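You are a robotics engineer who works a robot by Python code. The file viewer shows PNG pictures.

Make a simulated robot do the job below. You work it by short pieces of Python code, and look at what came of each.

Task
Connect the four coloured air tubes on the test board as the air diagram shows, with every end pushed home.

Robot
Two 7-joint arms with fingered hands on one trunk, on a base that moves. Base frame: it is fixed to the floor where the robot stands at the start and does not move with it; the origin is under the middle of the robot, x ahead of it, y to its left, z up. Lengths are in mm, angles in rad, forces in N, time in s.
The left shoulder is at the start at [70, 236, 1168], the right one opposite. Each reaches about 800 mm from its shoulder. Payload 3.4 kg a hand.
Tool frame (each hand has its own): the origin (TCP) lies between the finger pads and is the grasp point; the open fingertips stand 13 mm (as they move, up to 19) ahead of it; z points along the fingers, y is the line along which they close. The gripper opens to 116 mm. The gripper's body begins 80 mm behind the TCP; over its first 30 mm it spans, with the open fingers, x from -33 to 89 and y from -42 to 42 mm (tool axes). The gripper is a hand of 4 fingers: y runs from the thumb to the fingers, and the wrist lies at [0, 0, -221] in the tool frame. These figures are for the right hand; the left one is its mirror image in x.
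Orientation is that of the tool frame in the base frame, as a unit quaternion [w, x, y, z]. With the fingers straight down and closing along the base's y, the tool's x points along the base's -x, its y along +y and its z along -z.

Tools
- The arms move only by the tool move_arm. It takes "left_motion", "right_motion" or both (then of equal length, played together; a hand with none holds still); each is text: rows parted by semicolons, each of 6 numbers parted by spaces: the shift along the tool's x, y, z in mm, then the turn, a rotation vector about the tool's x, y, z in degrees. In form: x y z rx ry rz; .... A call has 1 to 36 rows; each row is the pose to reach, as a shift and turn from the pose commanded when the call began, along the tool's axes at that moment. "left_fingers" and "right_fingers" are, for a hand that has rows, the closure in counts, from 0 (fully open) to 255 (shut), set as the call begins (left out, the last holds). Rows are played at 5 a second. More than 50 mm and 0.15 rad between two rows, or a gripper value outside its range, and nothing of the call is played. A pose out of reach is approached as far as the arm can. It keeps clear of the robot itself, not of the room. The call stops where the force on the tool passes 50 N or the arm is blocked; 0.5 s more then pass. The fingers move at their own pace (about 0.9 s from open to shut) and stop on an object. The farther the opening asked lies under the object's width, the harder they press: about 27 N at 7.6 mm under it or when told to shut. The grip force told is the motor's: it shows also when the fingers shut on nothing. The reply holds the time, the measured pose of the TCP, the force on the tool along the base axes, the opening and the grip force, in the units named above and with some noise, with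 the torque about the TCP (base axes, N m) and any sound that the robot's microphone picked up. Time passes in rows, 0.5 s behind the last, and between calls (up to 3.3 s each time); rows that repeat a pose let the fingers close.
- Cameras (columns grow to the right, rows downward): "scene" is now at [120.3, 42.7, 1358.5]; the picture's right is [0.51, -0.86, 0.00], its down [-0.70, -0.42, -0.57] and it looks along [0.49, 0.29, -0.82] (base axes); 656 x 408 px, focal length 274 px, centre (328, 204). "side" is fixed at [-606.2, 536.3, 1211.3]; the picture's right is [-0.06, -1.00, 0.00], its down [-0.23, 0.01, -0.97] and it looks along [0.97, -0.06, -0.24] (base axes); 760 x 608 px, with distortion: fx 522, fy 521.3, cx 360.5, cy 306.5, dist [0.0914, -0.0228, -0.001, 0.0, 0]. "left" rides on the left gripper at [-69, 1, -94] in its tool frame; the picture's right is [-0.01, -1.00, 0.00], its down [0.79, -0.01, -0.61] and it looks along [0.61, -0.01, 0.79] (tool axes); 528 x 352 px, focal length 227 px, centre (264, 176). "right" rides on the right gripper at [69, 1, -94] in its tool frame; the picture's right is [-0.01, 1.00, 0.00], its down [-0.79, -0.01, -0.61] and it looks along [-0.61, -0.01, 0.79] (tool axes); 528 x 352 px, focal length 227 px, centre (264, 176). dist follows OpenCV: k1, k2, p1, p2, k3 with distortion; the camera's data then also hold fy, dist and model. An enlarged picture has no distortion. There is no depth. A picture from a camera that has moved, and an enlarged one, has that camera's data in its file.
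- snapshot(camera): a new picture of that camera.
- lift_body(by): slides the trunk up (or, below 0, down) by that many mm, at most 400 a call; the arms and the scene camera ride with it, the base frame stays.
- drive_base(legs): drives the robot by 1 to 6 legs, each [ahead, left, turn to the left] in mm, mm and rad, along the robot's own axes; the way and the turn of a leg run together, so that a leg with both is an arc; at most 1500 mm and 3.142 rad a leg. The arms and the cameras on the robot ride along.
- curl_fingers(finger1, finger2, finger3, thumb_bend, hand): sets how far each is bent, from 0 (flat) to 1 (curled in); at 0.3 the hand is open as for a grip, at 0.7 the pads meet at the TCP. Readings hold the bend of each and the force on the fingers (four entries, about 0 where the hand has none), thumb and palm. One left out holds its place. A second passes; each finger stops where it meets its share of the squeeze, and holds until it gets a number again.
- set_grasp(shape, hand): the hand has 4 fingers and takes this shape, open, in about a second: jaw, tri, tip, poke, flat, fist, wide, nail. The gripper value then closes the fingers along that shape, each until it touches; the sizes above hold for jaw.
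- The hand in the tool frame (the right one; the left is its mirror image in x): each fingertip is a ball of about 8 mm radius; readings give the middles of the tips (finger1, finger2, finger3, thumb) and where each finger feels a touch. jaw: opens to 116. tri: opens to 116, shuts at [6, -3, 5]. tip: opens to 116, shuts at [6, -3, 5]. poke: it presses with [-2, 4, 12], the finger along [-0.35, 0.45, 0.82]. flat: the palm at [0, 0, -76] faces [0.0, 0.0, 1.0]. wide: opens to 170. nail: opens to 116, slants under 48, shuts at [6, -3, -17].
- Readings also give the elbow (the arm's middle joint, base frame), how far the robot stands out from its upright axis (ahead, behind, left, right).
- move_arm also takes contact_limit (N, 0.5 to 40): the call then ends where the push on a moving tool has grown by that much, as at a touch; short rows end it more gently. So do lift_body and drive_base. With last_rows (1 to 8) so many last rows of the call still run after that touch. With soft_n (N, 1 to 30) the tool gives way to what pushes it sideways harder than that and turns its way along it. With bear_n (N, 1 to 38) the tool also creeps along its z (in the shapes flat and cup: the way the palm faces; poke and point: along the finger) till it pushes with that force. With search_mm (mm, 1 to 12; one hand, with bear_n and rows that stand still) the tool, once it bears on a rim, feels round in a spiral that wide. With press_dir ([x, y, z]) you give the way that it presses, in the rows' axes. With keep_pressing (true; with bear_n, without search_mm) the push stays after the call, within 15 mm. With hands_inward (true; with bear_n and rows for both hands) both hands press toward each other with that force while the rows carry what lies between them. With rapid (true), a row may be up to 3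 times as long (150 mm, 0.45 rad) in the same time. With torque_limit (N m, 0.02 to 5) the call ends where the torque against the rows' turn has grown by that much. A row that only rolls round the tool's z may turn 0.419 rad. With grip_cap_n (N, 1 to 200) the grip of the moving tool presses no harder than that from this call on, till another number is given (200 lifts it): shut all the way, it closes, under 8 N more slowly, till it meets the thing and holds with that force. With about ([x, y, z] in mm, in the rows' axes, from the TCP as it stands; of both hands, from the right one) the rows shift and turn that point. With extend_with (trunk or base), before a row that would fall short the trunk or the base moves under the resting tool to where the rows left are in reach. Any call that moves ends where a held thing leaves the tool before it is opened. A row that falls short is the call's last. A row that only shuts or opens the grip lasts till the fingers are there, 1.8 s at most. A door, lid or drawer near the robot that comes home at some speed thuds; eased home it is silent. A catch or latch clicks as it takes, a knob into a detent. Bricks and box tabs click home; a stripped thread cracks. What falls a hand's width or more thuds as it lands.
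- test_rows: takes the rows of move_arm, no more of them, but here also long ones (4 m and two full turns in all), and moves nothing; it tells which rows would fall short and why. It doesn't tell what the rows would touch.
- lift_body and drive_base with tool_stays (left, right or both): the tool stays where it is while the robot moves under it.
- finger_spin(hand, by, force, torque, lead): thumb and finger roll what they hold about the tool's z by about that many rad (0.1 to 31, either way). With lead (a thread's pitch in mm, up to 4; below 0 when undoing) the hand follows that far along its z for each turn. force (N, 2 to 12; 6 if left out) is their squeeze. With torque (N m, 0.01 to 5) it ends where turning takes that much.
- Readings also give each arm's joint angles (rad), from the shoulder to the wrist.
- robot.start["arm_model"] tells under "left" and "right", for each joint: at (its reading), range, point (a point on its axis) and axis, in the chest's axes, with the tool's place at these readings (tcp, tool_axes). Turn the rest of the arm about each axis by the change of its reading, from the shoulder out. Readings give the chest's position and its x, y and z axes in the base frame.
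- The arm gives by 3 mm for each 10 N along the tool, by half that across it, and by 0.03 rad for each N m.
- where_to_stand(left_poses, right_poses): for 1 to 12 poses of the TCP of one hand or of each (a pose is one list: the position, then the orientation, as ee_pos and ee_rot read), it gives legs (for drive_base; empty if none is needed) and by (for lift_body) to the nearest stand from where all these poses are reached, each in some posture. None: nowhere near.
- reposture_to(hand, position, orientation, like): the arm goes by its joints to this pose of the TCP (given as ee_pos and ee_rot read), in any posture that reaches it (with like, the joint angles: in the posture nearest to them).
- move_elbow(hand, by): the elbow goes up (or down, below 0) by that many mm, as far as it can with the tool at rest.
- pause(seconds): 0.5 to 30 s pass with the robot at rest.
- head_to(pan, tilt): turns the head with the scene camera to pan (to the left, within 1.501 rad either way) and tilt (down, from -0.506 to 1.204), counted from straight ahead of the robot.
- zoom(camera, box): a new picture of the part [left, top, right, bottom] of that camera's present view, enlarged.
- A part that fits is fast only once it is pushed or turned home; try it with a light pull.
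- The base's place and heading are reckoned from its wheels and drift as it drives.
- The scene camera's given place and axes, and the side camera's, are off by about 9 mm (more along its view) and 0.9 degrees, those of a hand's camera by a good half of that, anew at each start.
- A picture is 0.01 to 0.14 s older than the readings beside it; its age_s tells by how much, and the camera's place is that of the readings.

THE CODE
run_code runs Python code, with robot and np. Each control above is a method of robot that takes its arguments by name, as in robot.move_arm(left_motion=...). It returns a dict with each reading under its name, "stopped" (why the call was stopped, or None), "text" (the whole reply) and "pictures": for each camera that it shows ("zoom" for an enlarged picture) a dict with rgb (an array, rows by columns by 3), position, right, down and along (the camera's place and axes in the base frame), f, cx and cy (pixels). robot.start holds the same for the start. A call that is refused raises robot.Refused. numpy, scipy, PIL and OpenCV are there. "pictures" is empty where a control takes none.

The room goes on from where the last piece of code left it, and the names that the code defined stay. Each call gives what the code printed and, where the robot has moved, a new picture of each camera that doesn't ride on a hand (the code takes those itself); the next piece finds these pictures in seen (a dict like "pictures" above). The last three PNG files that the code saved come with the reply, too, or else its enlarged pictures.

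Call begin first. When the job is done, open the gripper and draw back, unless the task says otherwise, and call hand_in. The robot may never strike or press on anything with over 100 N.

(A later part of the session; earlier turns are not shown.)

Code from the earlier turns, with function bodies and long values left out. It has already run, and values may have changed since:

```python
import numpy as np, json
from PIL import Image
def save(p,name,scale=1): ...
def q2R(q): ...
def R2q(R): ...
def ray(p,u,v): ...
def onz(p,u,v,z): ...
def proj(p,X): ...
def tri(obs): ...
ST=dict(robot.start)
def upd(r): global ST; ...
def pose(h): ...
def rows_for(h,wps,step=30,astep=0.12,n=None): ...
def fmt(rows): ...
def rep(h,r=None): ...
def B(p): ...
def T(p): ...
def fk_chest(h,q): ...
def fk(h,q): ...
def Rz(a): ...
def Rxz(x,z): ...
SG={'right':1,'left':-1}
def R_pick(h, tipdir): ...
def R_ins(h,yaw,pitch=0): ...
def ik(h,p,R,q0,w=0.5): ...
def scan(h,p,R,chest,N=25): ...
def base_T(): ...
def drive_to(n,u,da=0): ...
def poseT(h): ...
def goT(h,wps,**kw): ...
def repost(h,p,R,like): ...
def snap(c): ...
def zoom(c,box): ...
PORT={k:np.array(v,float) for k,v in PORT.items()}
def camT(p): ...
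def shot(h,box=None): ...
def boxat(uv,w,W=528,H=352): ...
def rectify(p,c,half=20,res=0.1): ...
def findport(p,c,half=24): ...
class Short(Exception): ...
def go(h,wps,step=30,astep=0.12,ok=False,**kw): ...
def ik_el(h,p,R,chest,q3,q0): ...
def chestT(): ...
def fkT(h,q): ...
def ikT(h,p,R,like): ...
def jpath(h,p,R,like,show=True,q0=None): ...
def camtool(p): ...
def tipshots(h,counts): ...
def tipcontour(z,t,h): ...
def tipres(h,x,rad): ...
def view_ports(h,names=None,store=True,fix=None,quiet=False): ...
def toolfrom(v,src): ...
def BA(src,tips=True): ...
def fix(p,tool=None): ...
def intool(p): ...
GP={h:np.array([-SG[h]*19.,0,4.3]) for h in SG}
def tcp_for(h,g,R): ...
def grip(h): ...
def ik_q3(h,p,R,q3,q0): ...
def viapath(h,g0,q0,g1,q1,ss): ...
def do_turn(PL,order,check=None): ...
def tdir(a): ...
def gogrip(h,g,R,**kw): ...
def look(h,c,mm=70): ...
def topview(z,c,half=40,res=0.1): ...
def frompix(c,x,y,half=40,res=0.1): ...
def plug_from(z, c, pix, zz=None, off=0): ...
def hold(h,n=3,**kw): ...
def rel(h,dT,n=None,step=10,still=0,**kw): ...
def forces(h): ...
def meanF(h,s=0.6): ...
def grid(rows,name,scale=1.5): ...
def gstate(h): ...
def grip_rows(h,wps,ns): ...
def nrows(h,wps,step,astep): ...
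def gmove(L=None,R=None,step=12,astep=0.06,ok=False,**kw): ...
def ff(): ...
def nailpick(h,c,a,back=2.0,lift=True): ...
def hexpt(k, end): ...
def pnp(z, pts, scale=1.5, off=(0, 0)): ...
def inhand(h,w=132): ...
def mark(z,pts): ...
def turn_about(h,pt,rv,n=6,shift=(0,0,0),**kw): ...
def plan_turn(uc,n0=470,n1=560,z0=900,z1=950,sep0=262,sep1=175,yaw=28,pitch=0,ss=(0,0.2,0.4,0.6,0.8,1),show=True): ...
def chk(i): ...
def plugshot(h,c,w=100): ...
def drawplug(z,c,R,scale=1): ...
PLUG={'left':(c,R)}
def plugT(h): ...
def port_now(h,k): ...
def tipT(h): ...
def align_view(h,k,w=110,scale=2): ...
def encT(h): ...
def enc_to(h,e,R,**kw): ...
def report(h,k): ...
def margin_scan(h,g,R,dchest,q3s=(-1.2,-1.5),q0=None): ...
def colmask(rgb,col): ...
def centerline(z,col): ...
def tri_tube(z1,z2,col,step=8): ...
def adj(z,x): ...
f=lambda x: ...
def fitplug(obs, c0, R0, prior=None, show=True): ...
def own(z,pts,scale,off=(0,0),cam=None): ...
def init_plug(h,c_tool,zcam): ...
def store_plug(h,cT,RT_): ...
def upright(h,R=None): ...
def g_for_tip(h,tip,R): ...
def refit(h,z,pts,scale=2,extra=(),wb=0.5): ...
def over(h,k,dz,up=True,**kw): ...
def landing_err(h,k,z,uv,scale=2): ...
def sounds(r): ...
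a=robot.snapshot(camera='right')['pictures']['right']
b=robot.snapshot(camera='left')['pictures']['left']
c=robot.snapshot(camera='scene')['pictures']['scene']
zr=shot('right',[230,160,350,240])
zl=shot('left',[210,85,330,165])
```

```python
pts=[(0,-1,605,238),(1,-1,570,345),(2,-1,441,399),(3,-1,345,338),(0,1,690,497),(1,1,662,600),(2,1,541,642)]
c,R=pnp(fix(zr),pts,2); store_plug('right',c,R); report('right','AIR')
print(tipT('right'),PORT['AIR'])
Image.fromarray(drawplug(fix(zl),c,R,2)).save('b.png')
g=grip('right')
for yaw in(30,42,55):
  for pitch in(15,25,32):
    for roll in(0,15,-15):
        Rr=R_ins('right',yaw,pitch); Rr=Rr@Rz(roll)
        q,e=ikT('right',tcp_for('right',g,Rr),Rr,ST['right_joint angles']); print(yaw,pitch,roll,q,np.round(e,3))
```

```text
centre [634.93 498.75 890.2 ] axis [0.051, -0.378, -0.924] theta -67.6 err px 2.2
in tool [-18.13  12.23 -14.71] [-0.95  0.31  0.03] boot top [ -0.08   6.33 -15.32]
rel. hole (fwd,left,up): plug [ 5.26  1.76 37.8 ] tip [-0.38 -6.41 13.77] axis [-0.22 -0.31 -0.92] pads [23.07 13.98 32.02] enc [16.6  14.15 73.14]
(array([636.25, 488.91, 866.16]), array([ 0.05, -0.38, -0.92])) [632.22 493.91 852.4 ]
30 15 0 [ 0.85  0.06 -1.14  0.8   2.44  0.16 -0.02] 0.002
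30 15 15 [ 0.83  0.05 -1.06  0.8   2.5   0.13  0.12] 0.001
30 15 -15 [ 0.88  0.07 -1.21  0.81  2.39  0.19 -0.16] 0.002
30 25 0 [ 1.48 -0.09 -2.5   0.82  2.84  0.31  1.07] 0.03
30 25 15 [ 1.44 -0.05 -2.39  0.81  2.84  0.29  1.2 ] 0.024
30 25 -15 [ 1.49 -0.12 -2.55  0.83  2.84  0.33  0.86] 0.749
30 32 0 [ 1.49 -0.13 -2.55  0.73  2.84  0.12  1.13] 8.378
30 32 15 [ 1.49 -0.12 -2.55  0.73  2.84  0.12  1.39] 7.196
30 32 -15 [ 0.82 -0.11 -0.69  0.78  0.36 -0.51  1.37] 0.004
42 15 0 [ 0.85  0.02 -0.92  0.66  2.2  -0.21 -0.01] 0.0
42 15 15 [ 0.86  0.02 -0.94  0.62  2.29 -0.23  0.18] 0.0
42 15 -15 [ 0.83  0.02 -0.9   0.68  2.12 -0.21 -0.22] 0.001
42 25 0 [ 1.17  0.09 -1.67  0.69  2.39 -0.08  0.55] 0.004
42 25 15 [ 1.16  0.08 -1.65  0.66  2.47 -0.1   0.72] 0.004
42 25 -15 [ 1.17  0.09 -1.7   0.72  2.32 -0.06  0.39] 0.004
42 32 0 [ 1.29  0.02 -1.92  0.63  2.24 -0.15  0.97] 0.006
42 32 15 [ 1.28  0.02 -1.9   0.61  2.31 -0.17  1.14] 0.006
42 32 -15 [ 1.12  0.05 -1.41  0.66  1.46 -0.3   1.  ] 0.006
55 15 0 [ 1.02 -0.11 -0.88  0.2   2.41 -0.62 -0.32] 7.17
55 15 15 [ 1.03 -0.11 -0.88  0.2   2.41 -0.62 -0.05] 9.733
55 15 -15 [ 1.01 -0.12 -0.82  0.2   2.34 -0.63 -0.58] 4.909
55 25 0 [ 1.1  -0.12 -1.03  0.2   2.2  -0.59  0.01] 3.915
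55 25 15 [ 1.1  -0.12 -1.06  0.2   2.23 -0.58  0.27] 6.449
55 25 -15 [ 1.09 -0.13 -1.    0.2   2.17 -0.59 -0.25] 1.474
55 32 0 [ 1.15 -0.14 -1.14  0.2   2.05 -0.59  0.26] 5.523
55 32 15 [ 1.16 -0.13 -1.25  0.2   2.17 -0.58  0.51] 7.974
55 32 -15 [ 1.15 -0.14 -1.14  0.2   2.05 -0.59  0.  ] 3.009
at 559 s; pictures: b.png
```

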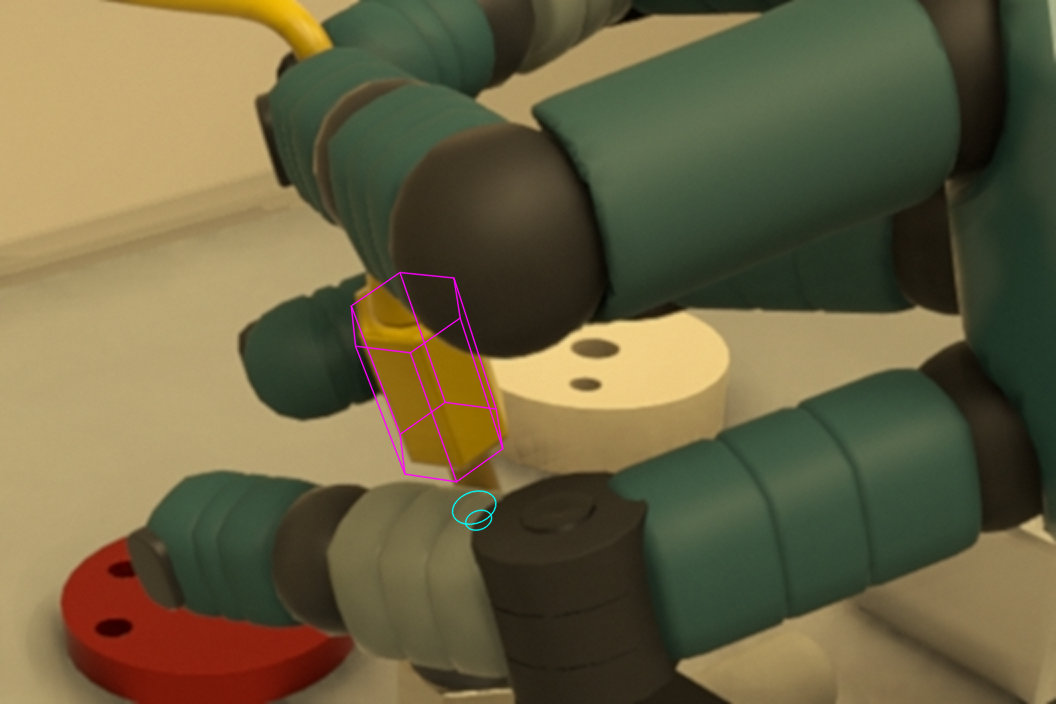

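```python
GP['right']=np.array([19.,1,-14])
g=grip('right'); Rr=R_ins('right',42,15)
for s in(1,-1):
    Rt=Rr@Rz(s*17); print(s,Rt@PLUG['right'][1][:,2])
Rt=Rr@Rz(17) if (Rr@Rz(17)@PLUG['right'][1][:,2])[2]<(Rr@Rz(-17)@PLUG['right'][1][:,2])[2] else Rr@Rz(-17)
g2=np.array([PORT['AIR'][0],PORT['AIR'][1],g[2]+8])
print(g,g2)
gmove(R=[(g2,Rt)],step=4,astep=0.03)
z,im=align_view('right','AIR'); Image.fromarray(im).save('a.png')
save(shot('left',[150,50,390,210]),'b.png',2); print(ST['right_joint angles'])
```

```text
1 [-0.16 -0.17 -0.97]
-1 [ 0.25 -0.55 -0.8 ]
[634.94 514.15 925.8 ] [632.22 493.91 933.8 ]
[0.876, 0.192, -1.129, 0.869, 2.293, -0.113, 0.415]
at 561 s; pictures: scene, side, a.png, b.png
```

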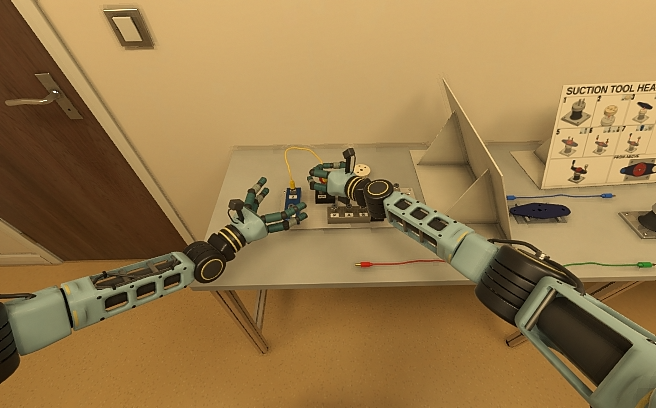

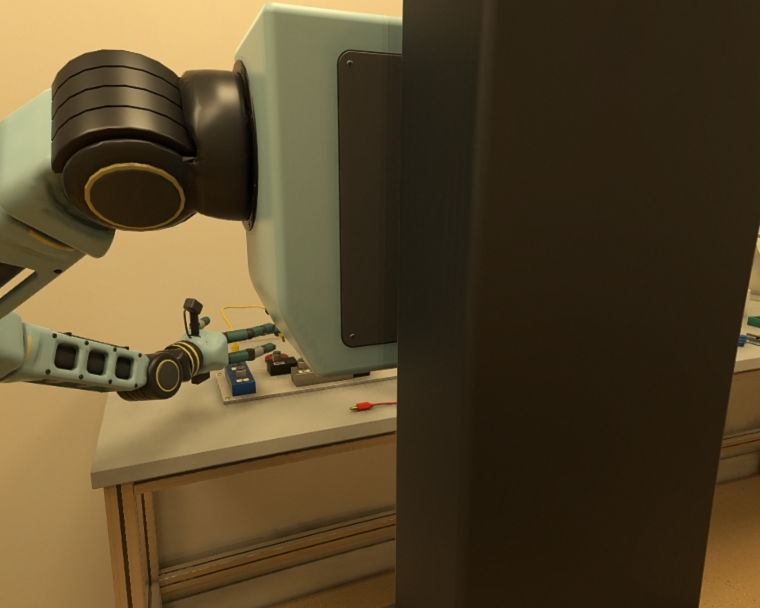

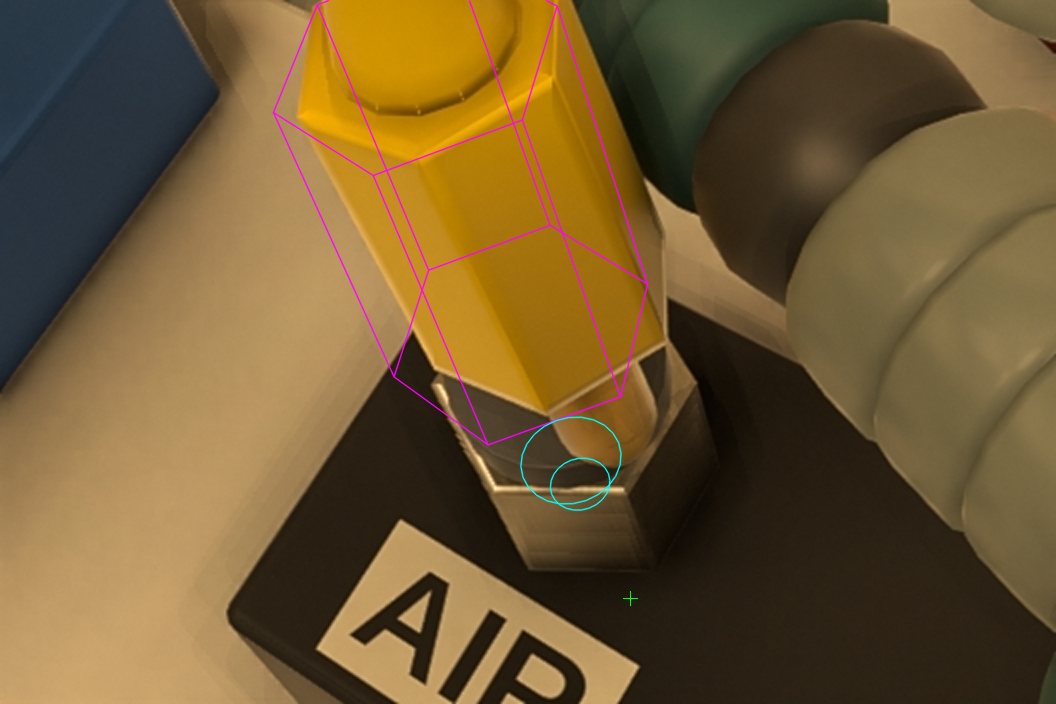

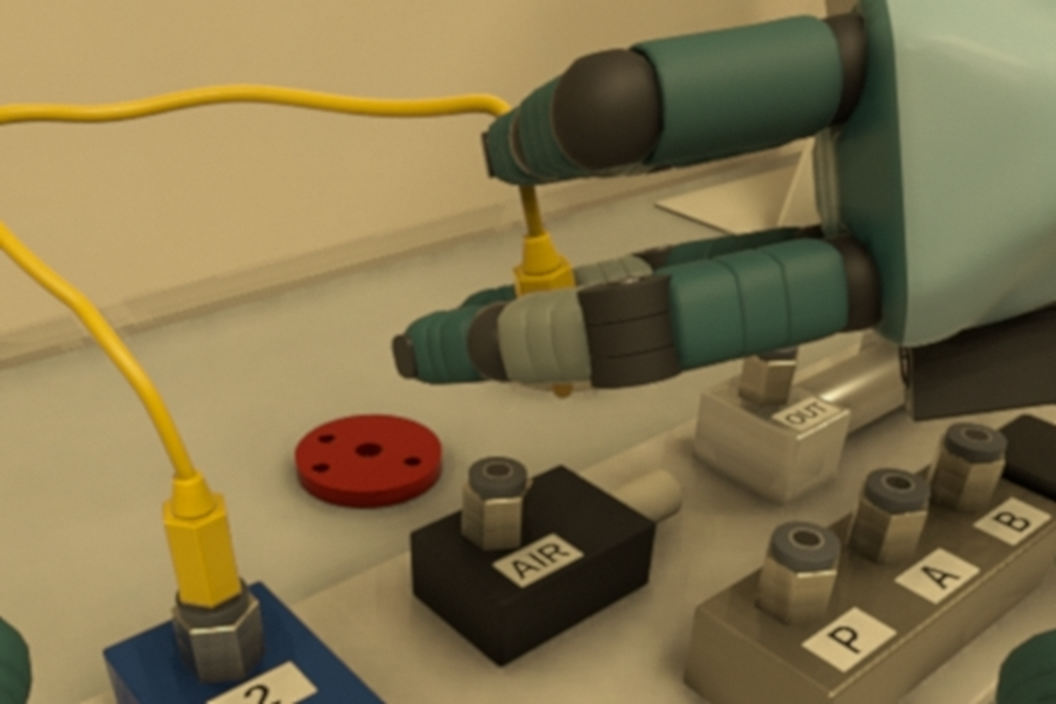

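```python
pts=[(1,-1,552,78),(2,-1,418,160),(3,-1,298,118),(0,1,666,235),(1,1,667,343),(2,1,548,413),(3,1,436,367)]
refit('right',z,pts,wb=1.5); report('right','AIR')
Rr=poseT('right')[1]
gmove(R=[(g_for_tip('right',PORT['AIR']+[0,0,8],Rr),Rr)],step=3)
z,im=align_view('right','AIR'); Image.fromarray(im).save('a.png')
zl=fix(shot('left',[200,90,320,170])); Image.fromarray(drawplug(zl,*plugT('right'),2)).save('b.png'); report('right','AIR')
```

```text
fit centre [625.28 483.73 898.21] axis [-0.1  -0.19 -0.98] res 1.5
in tool [-17.84  13.6  -13.24] [-0.93  0.36  0.06] boot top [ -0.16   6.71 -14.35]
rel. hole (fwd,left,up): plug [-11.96  -2.94  45.81] tip [-17.14  -4.99  20.41] axis [-0.2  -0.08 -0.98] pads [-2.7  -1.5  83.61] enc [-1.65 -0.54 83.63]
rel. hole (fwd,left,up): plug [ 6.67  2.49 32.88] tip [1.51 0.48 7.48] axis [-0.2  -0.08 -0.98] pads [15.89  3.89 70.69] enc [16.94  4.84 70.71]
at 563 s; pictures: scene, side, a.png, b.png
```

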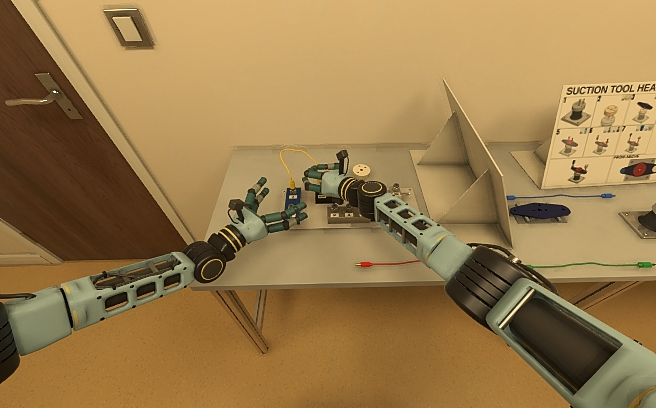

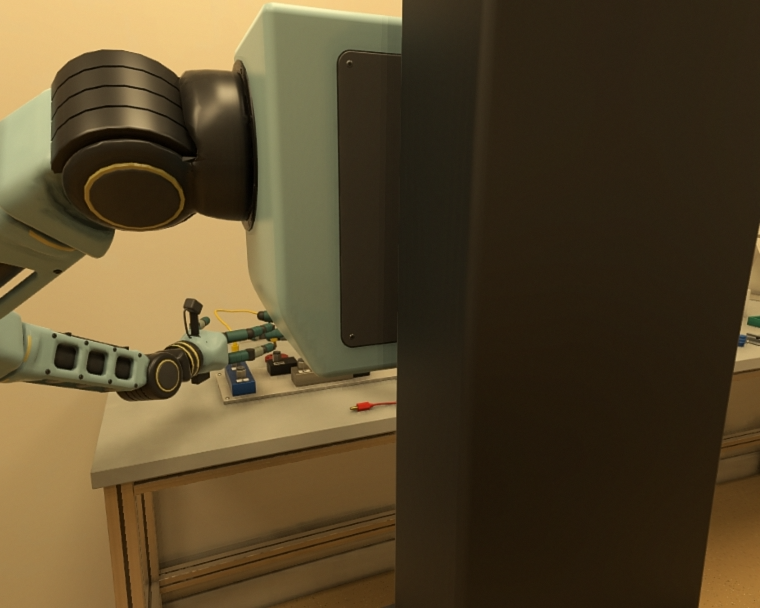

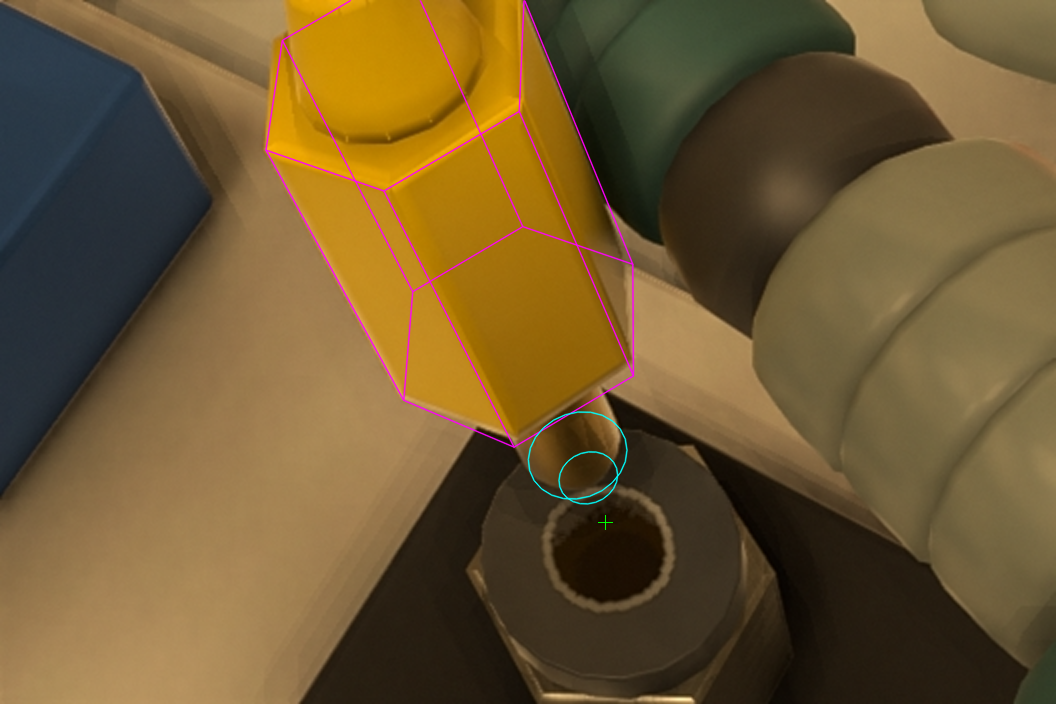

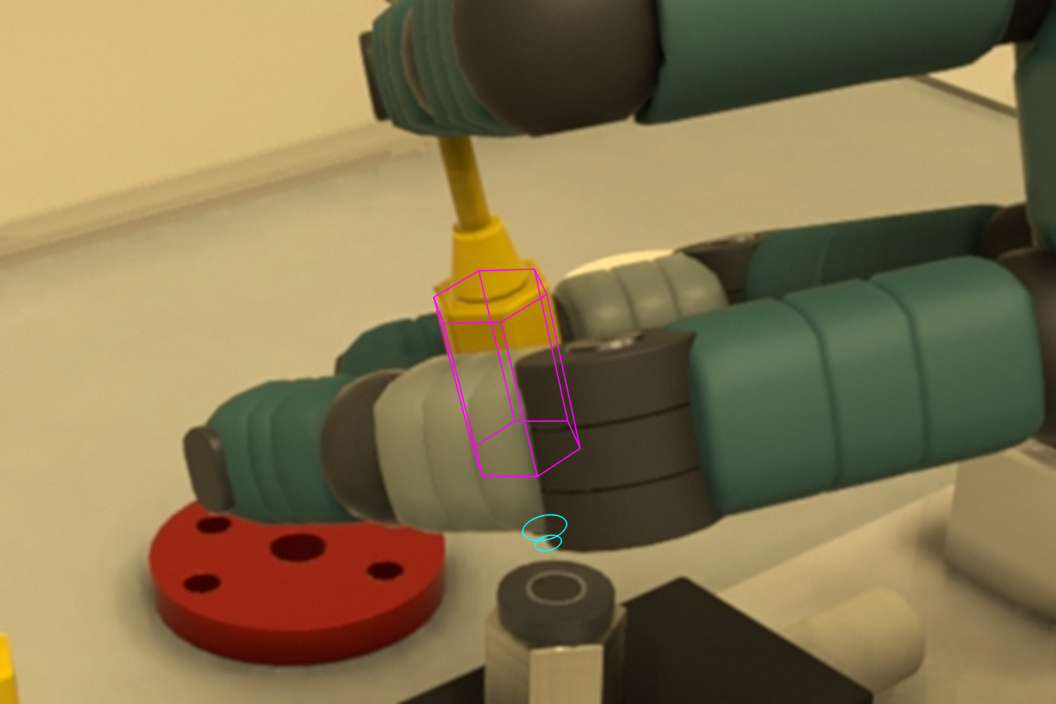

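```python
def boxpts(h):
    t,R=poseT(h); s=SG[h]
    return np.array([t+R@np.array([-52*s,y,zz]) for y in(-40,0) for zz in(-81,-116)])
print(boxpts('right').round())
d=landing_err('right','AIR',z,(609,549))
rel('right',[d[0]+0.3,d[1]+0.3,-4],n=3,still=1)
z,im=align_view('right','AIR'); Image.fromarray(im).save('a.png')
zl=fix(shot('left',[200,90,320,170])); Image.fromarray(drawplug(zl,*plugT('right'),2)).save('b.png'); report('right','AIR')
```

```text
[[543. 499. 886.]
 [517. 476. 895.]
 [566. 469. 875.]
 [541. 446. 884.]]
err [-1.35 -1.06 -7.48]
rel. hole (fwd,left,up): plug [ 5.12  2.17 29.68] tip [-0.04  0.15  4.28] axis [-0.2  -0.08 -0.98] pads [14.35  3.56 67.49] enc [15.39  4.52 67.51]
at 564 s; pictures: scene, side, a.png, b.png
```

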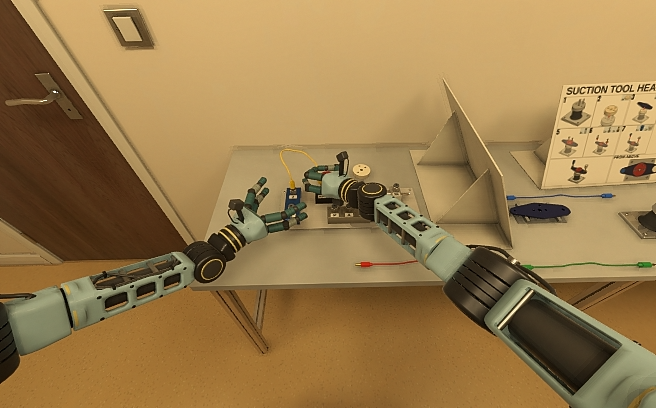

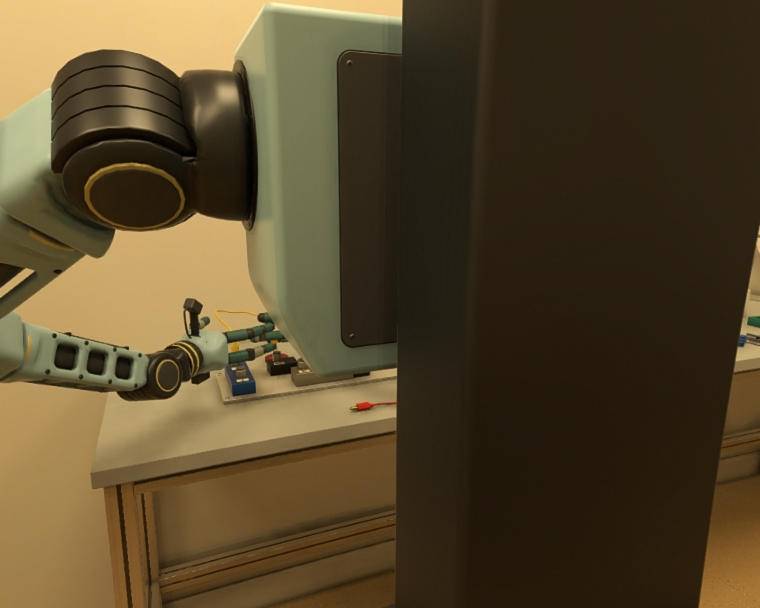

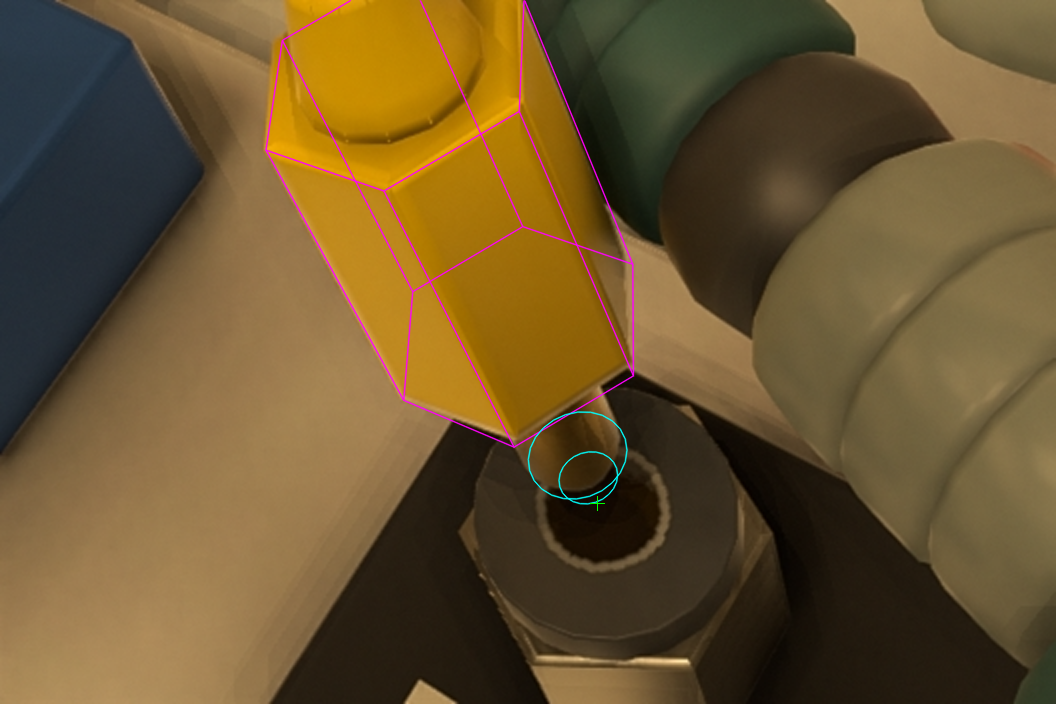

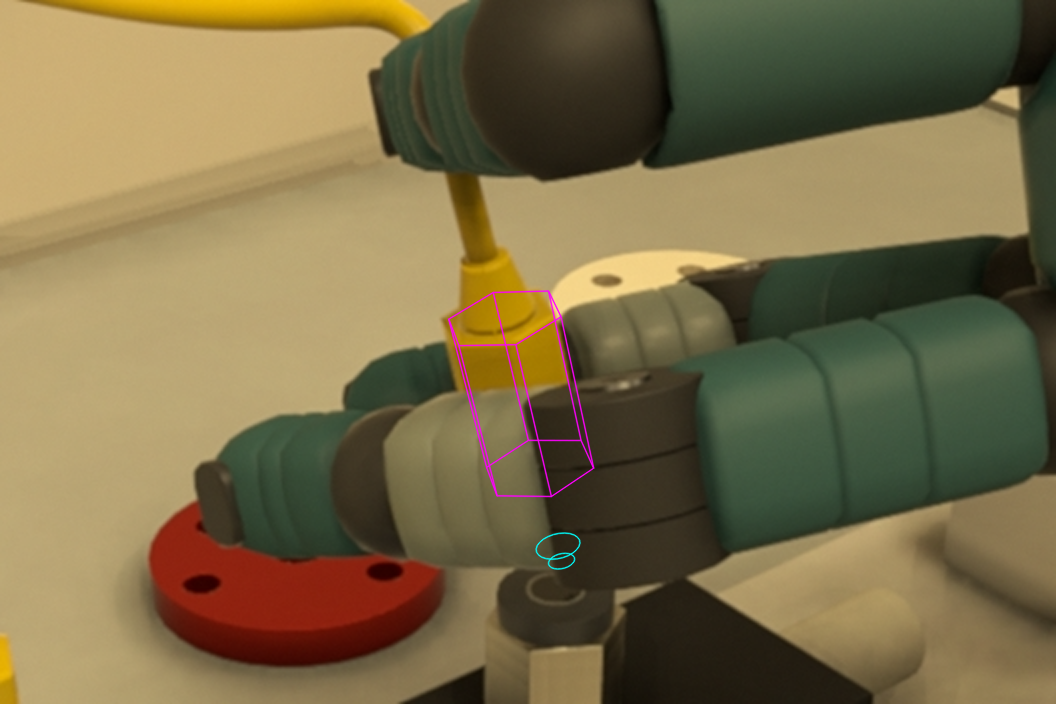

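```python
f=tdir(42); l=tdir(132)
r=rel('right',-1.0*f-0.7*l+[0,0,-7.5],n=8,contact_limit=1.5); print(r['stopped'],meanF('right'))
z,im=align_view('right','AIR'); Image.fromarray(im).save('a.png')
zl=fix(shot('left',[200,90,320,170])); Image.fromarray(drawplug(zl,*plugT('right'),2)).save('b.png'); report('right','AIR')
```

```text
None [-0.07 -0.01 -0.01]
rel. hole (fwd,left,up): plug [ 3.3   1.92 22.28] tip [-1.86 -0.1  -3.12] axis [-0.2  -0.08 -0.98] pads [12.53  3.31 60.09] enc [13.57  4.27 60.11]
at 567 s; pictures: scene, side, a.png, b.png
```

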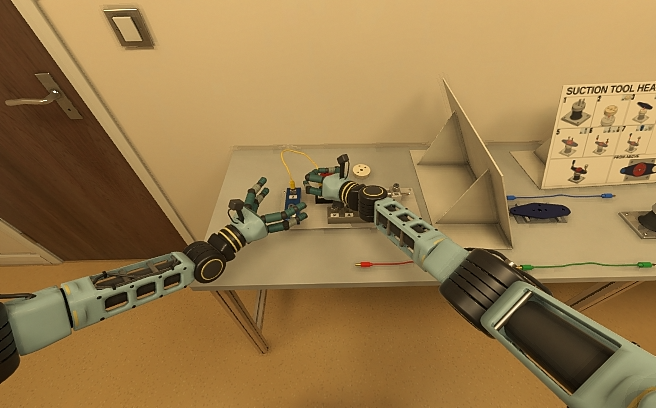

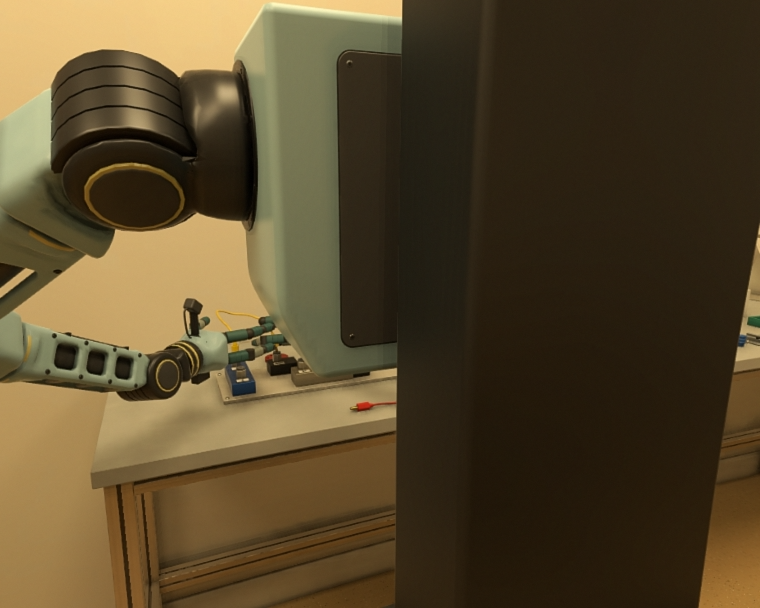

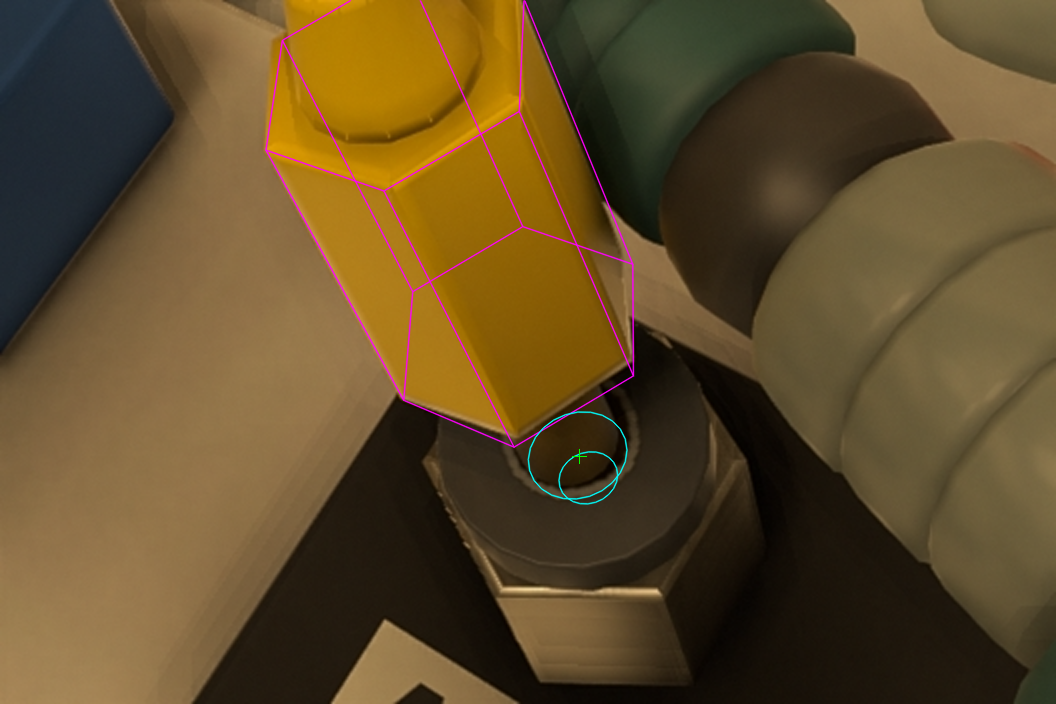

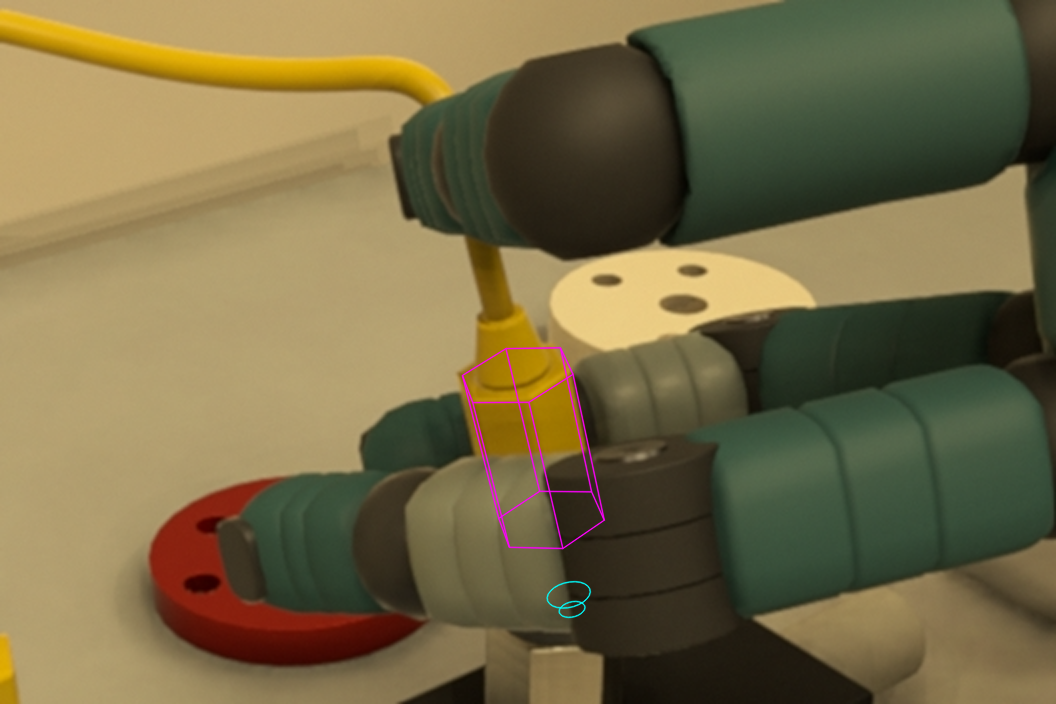

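```python
Rr=poseT('right')[1]
r=gmove(R=[(PORT['AIR']+[0,0,59.5],Rr)],step=1.5,contact_limit=2.0,ok=True); print(r['stopped'],meanF('right'))
z,im=align_view('right','AIR',w=130); save(z,'a.png',2); report('right','AIR')
zl=fix(shot('left',[200,90,320,170])); save(zl,'b.png',2)
```

```text
None [0.31 0.14 0.04]
rel. hole (fwd,left,up): plug [-8.89 -1.23 21.89] tip [-14.06  -3.24  -3.51] axis [-0.2  -0.08 -0.98] pads [ 0.36  0.17 59.69] enc [ 1.4   1.13 59.72]
at 570 s; pictures: scene, side, a.png, b.png
```

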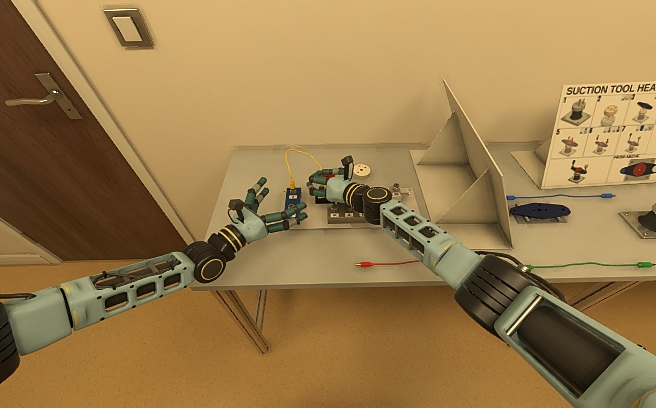

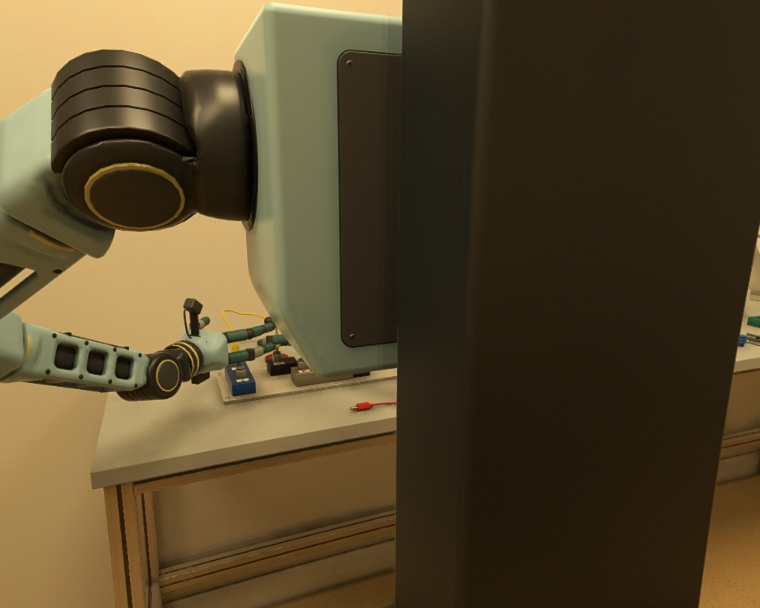

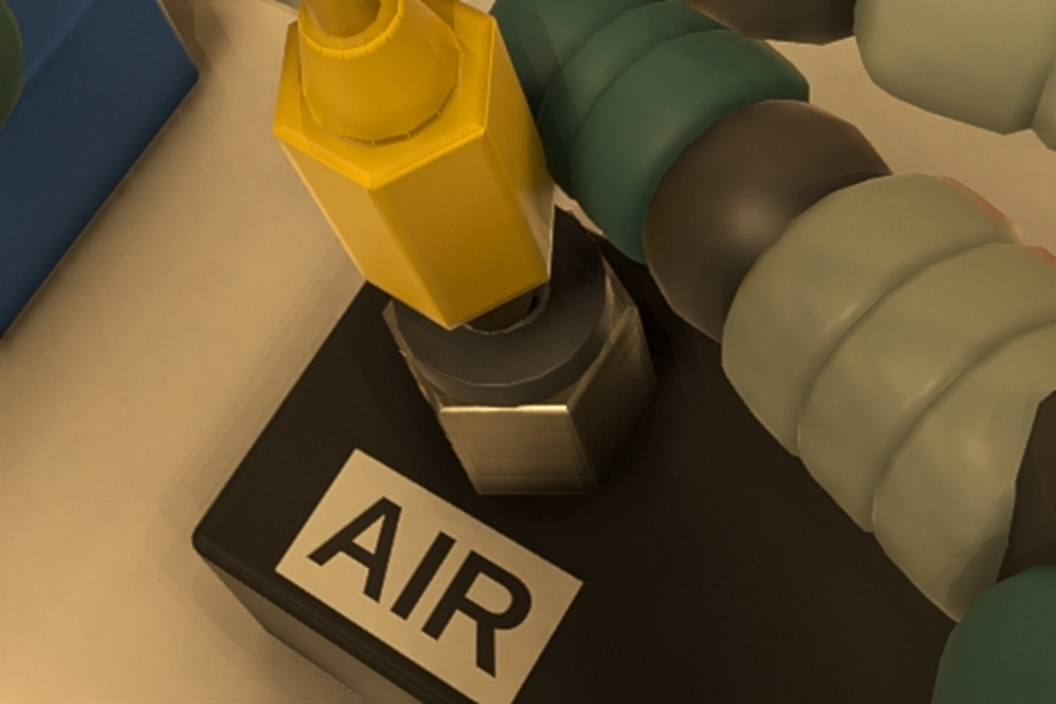

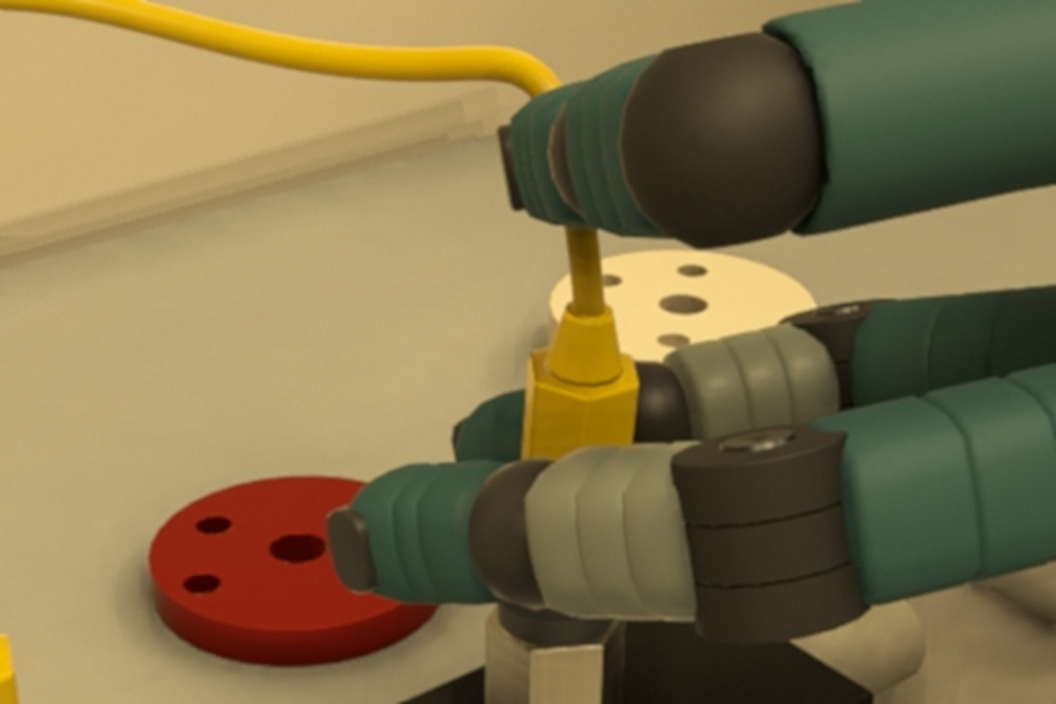

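```python
r=rel('right',[0,0,-1.5],n=3,contact_limit=1.2); print(r['stopped'],meanF('right'),grip('right')-PORT['AIR'])
Rt=R_ins('right',42,22)@Rz(8)
r=gmove(R=[(PORT['AIR']+[0,0,58.3],Rt)],step=1.5,astep=0.02,contact_limit=2.0,ok=True); print(r['stopped'],meanF('right'),grip('right')-PORT['AIR'],ST['right_joint angles'])
z=shot('right',[210,140,360,240]); save(z,'a.png',2)
zl=fix(shot('left',[200,90,320,170])); save(zl,'b.png',2)
```

```text
None [ 0.57 -0.42  1.08] [ 1.36  0.65 58.11]
None [-0.08  0.12  0.12] [-0.48 -1.21 58.77] [1.0, 0.188, -1.388, 0.798, 2.196, -0.093, 0.593]
at 575 s; pictures: scene, side, a.png, b.png
```

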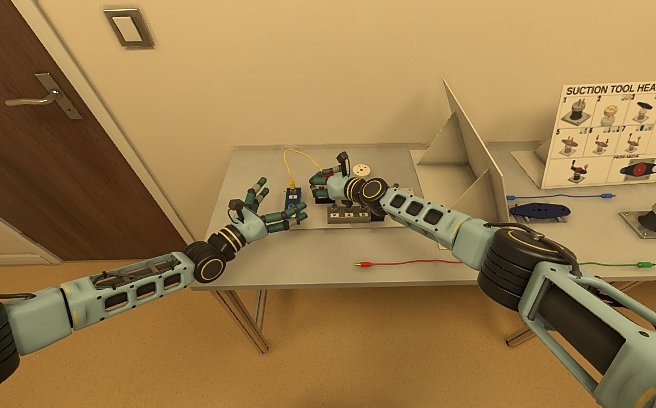

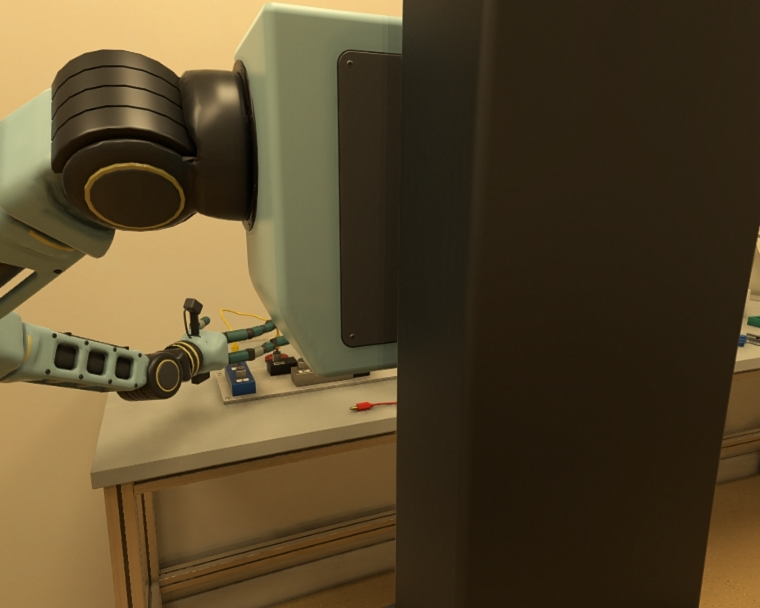

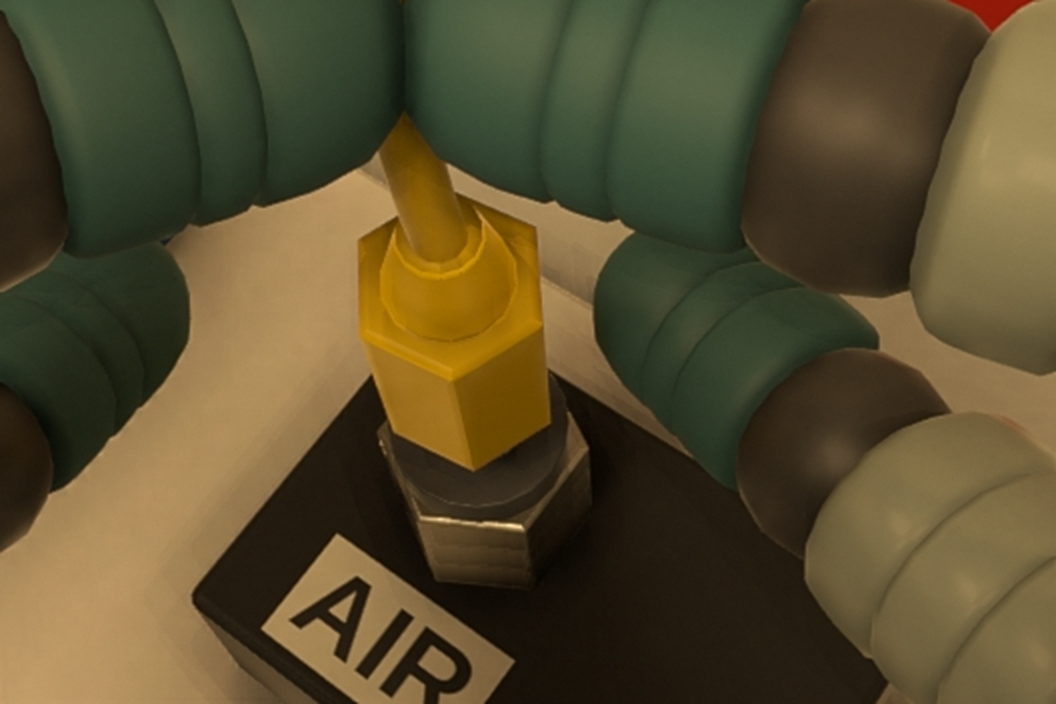

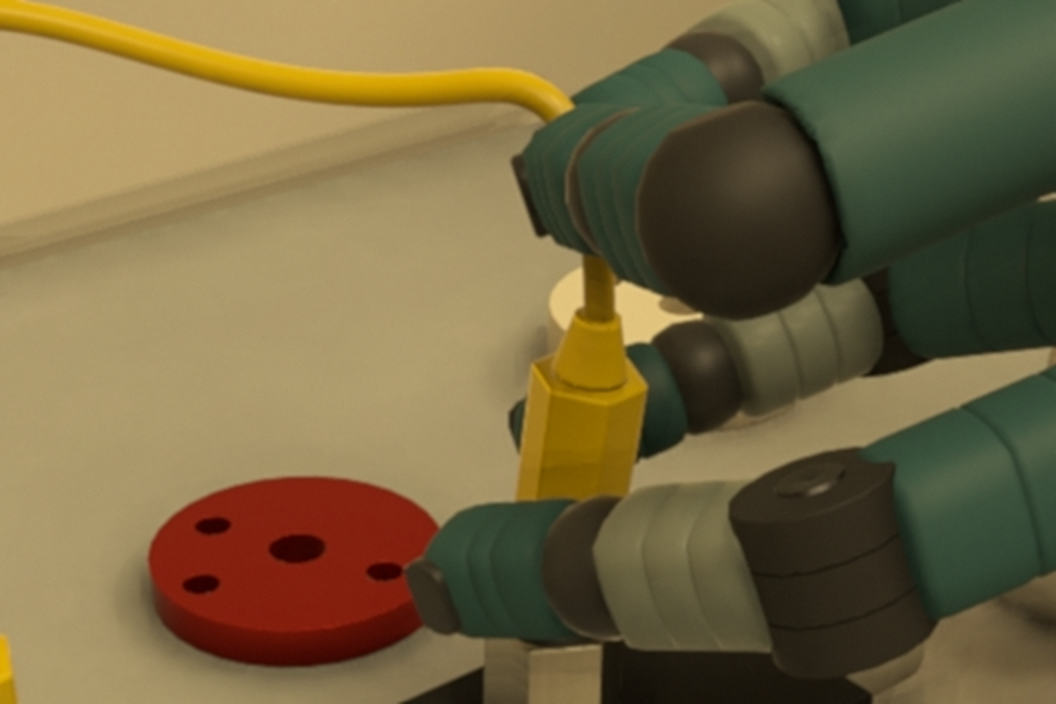

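```python
pts=[(0,-1,538,228),(1,-1,543,326),(2,-1,453,382),(3,-1,360,335),(4,-1,358,240),(1,1,551,423),(2,1,474,470),(3,1,391,430)]
c,R=pnp(fix(z),pts,2); store_plug('right',c,R); report('right','AIR')
Rt=R_ins('right',42,25)@Rz(2)
r=gmove(R=[(PORT['AIR']+2.5*f+[0,0,58.3],Rt)],step=1.5,astep=0.02,contact_limit=2.0,ok=True); print(r['stopped'],meanF('right'),grip('right')-PORT['AIR'],ST['right_joint angles'])
z=shot('right',[210,140,360,240]); save(z,'a.png',2)
zl=fix(shot('left',[200,90,320,170])); save(zl,'b.png',2)
```

```text
centre [630.13 491.79 874.01] axis [0.072, 0.084, -0.994] theta -83.6 err px 1.0
in tool [-15.84   5.46  -1.71] [-0.87  0.11  0.48] boot top [  0.76   3.41 -10.74]
rel. hole (fwd,left,up): plug [-2.97 -0.18 21.61] tip [-0.12  0.19 -4.23] axis [ 0.11  0.01 -0.99] pads [-1.17 -0.58 58.77] enc [-0.19  0.41 58.53]
None [ 0.27 -0.21  0.01] [ 0.98  3.58 57.48] [1.084, 0.171, -1.541, 0.768, 2.169, -0.089, 0.667]
at 577 s; pictures: scene, side, a.png, b.png
```

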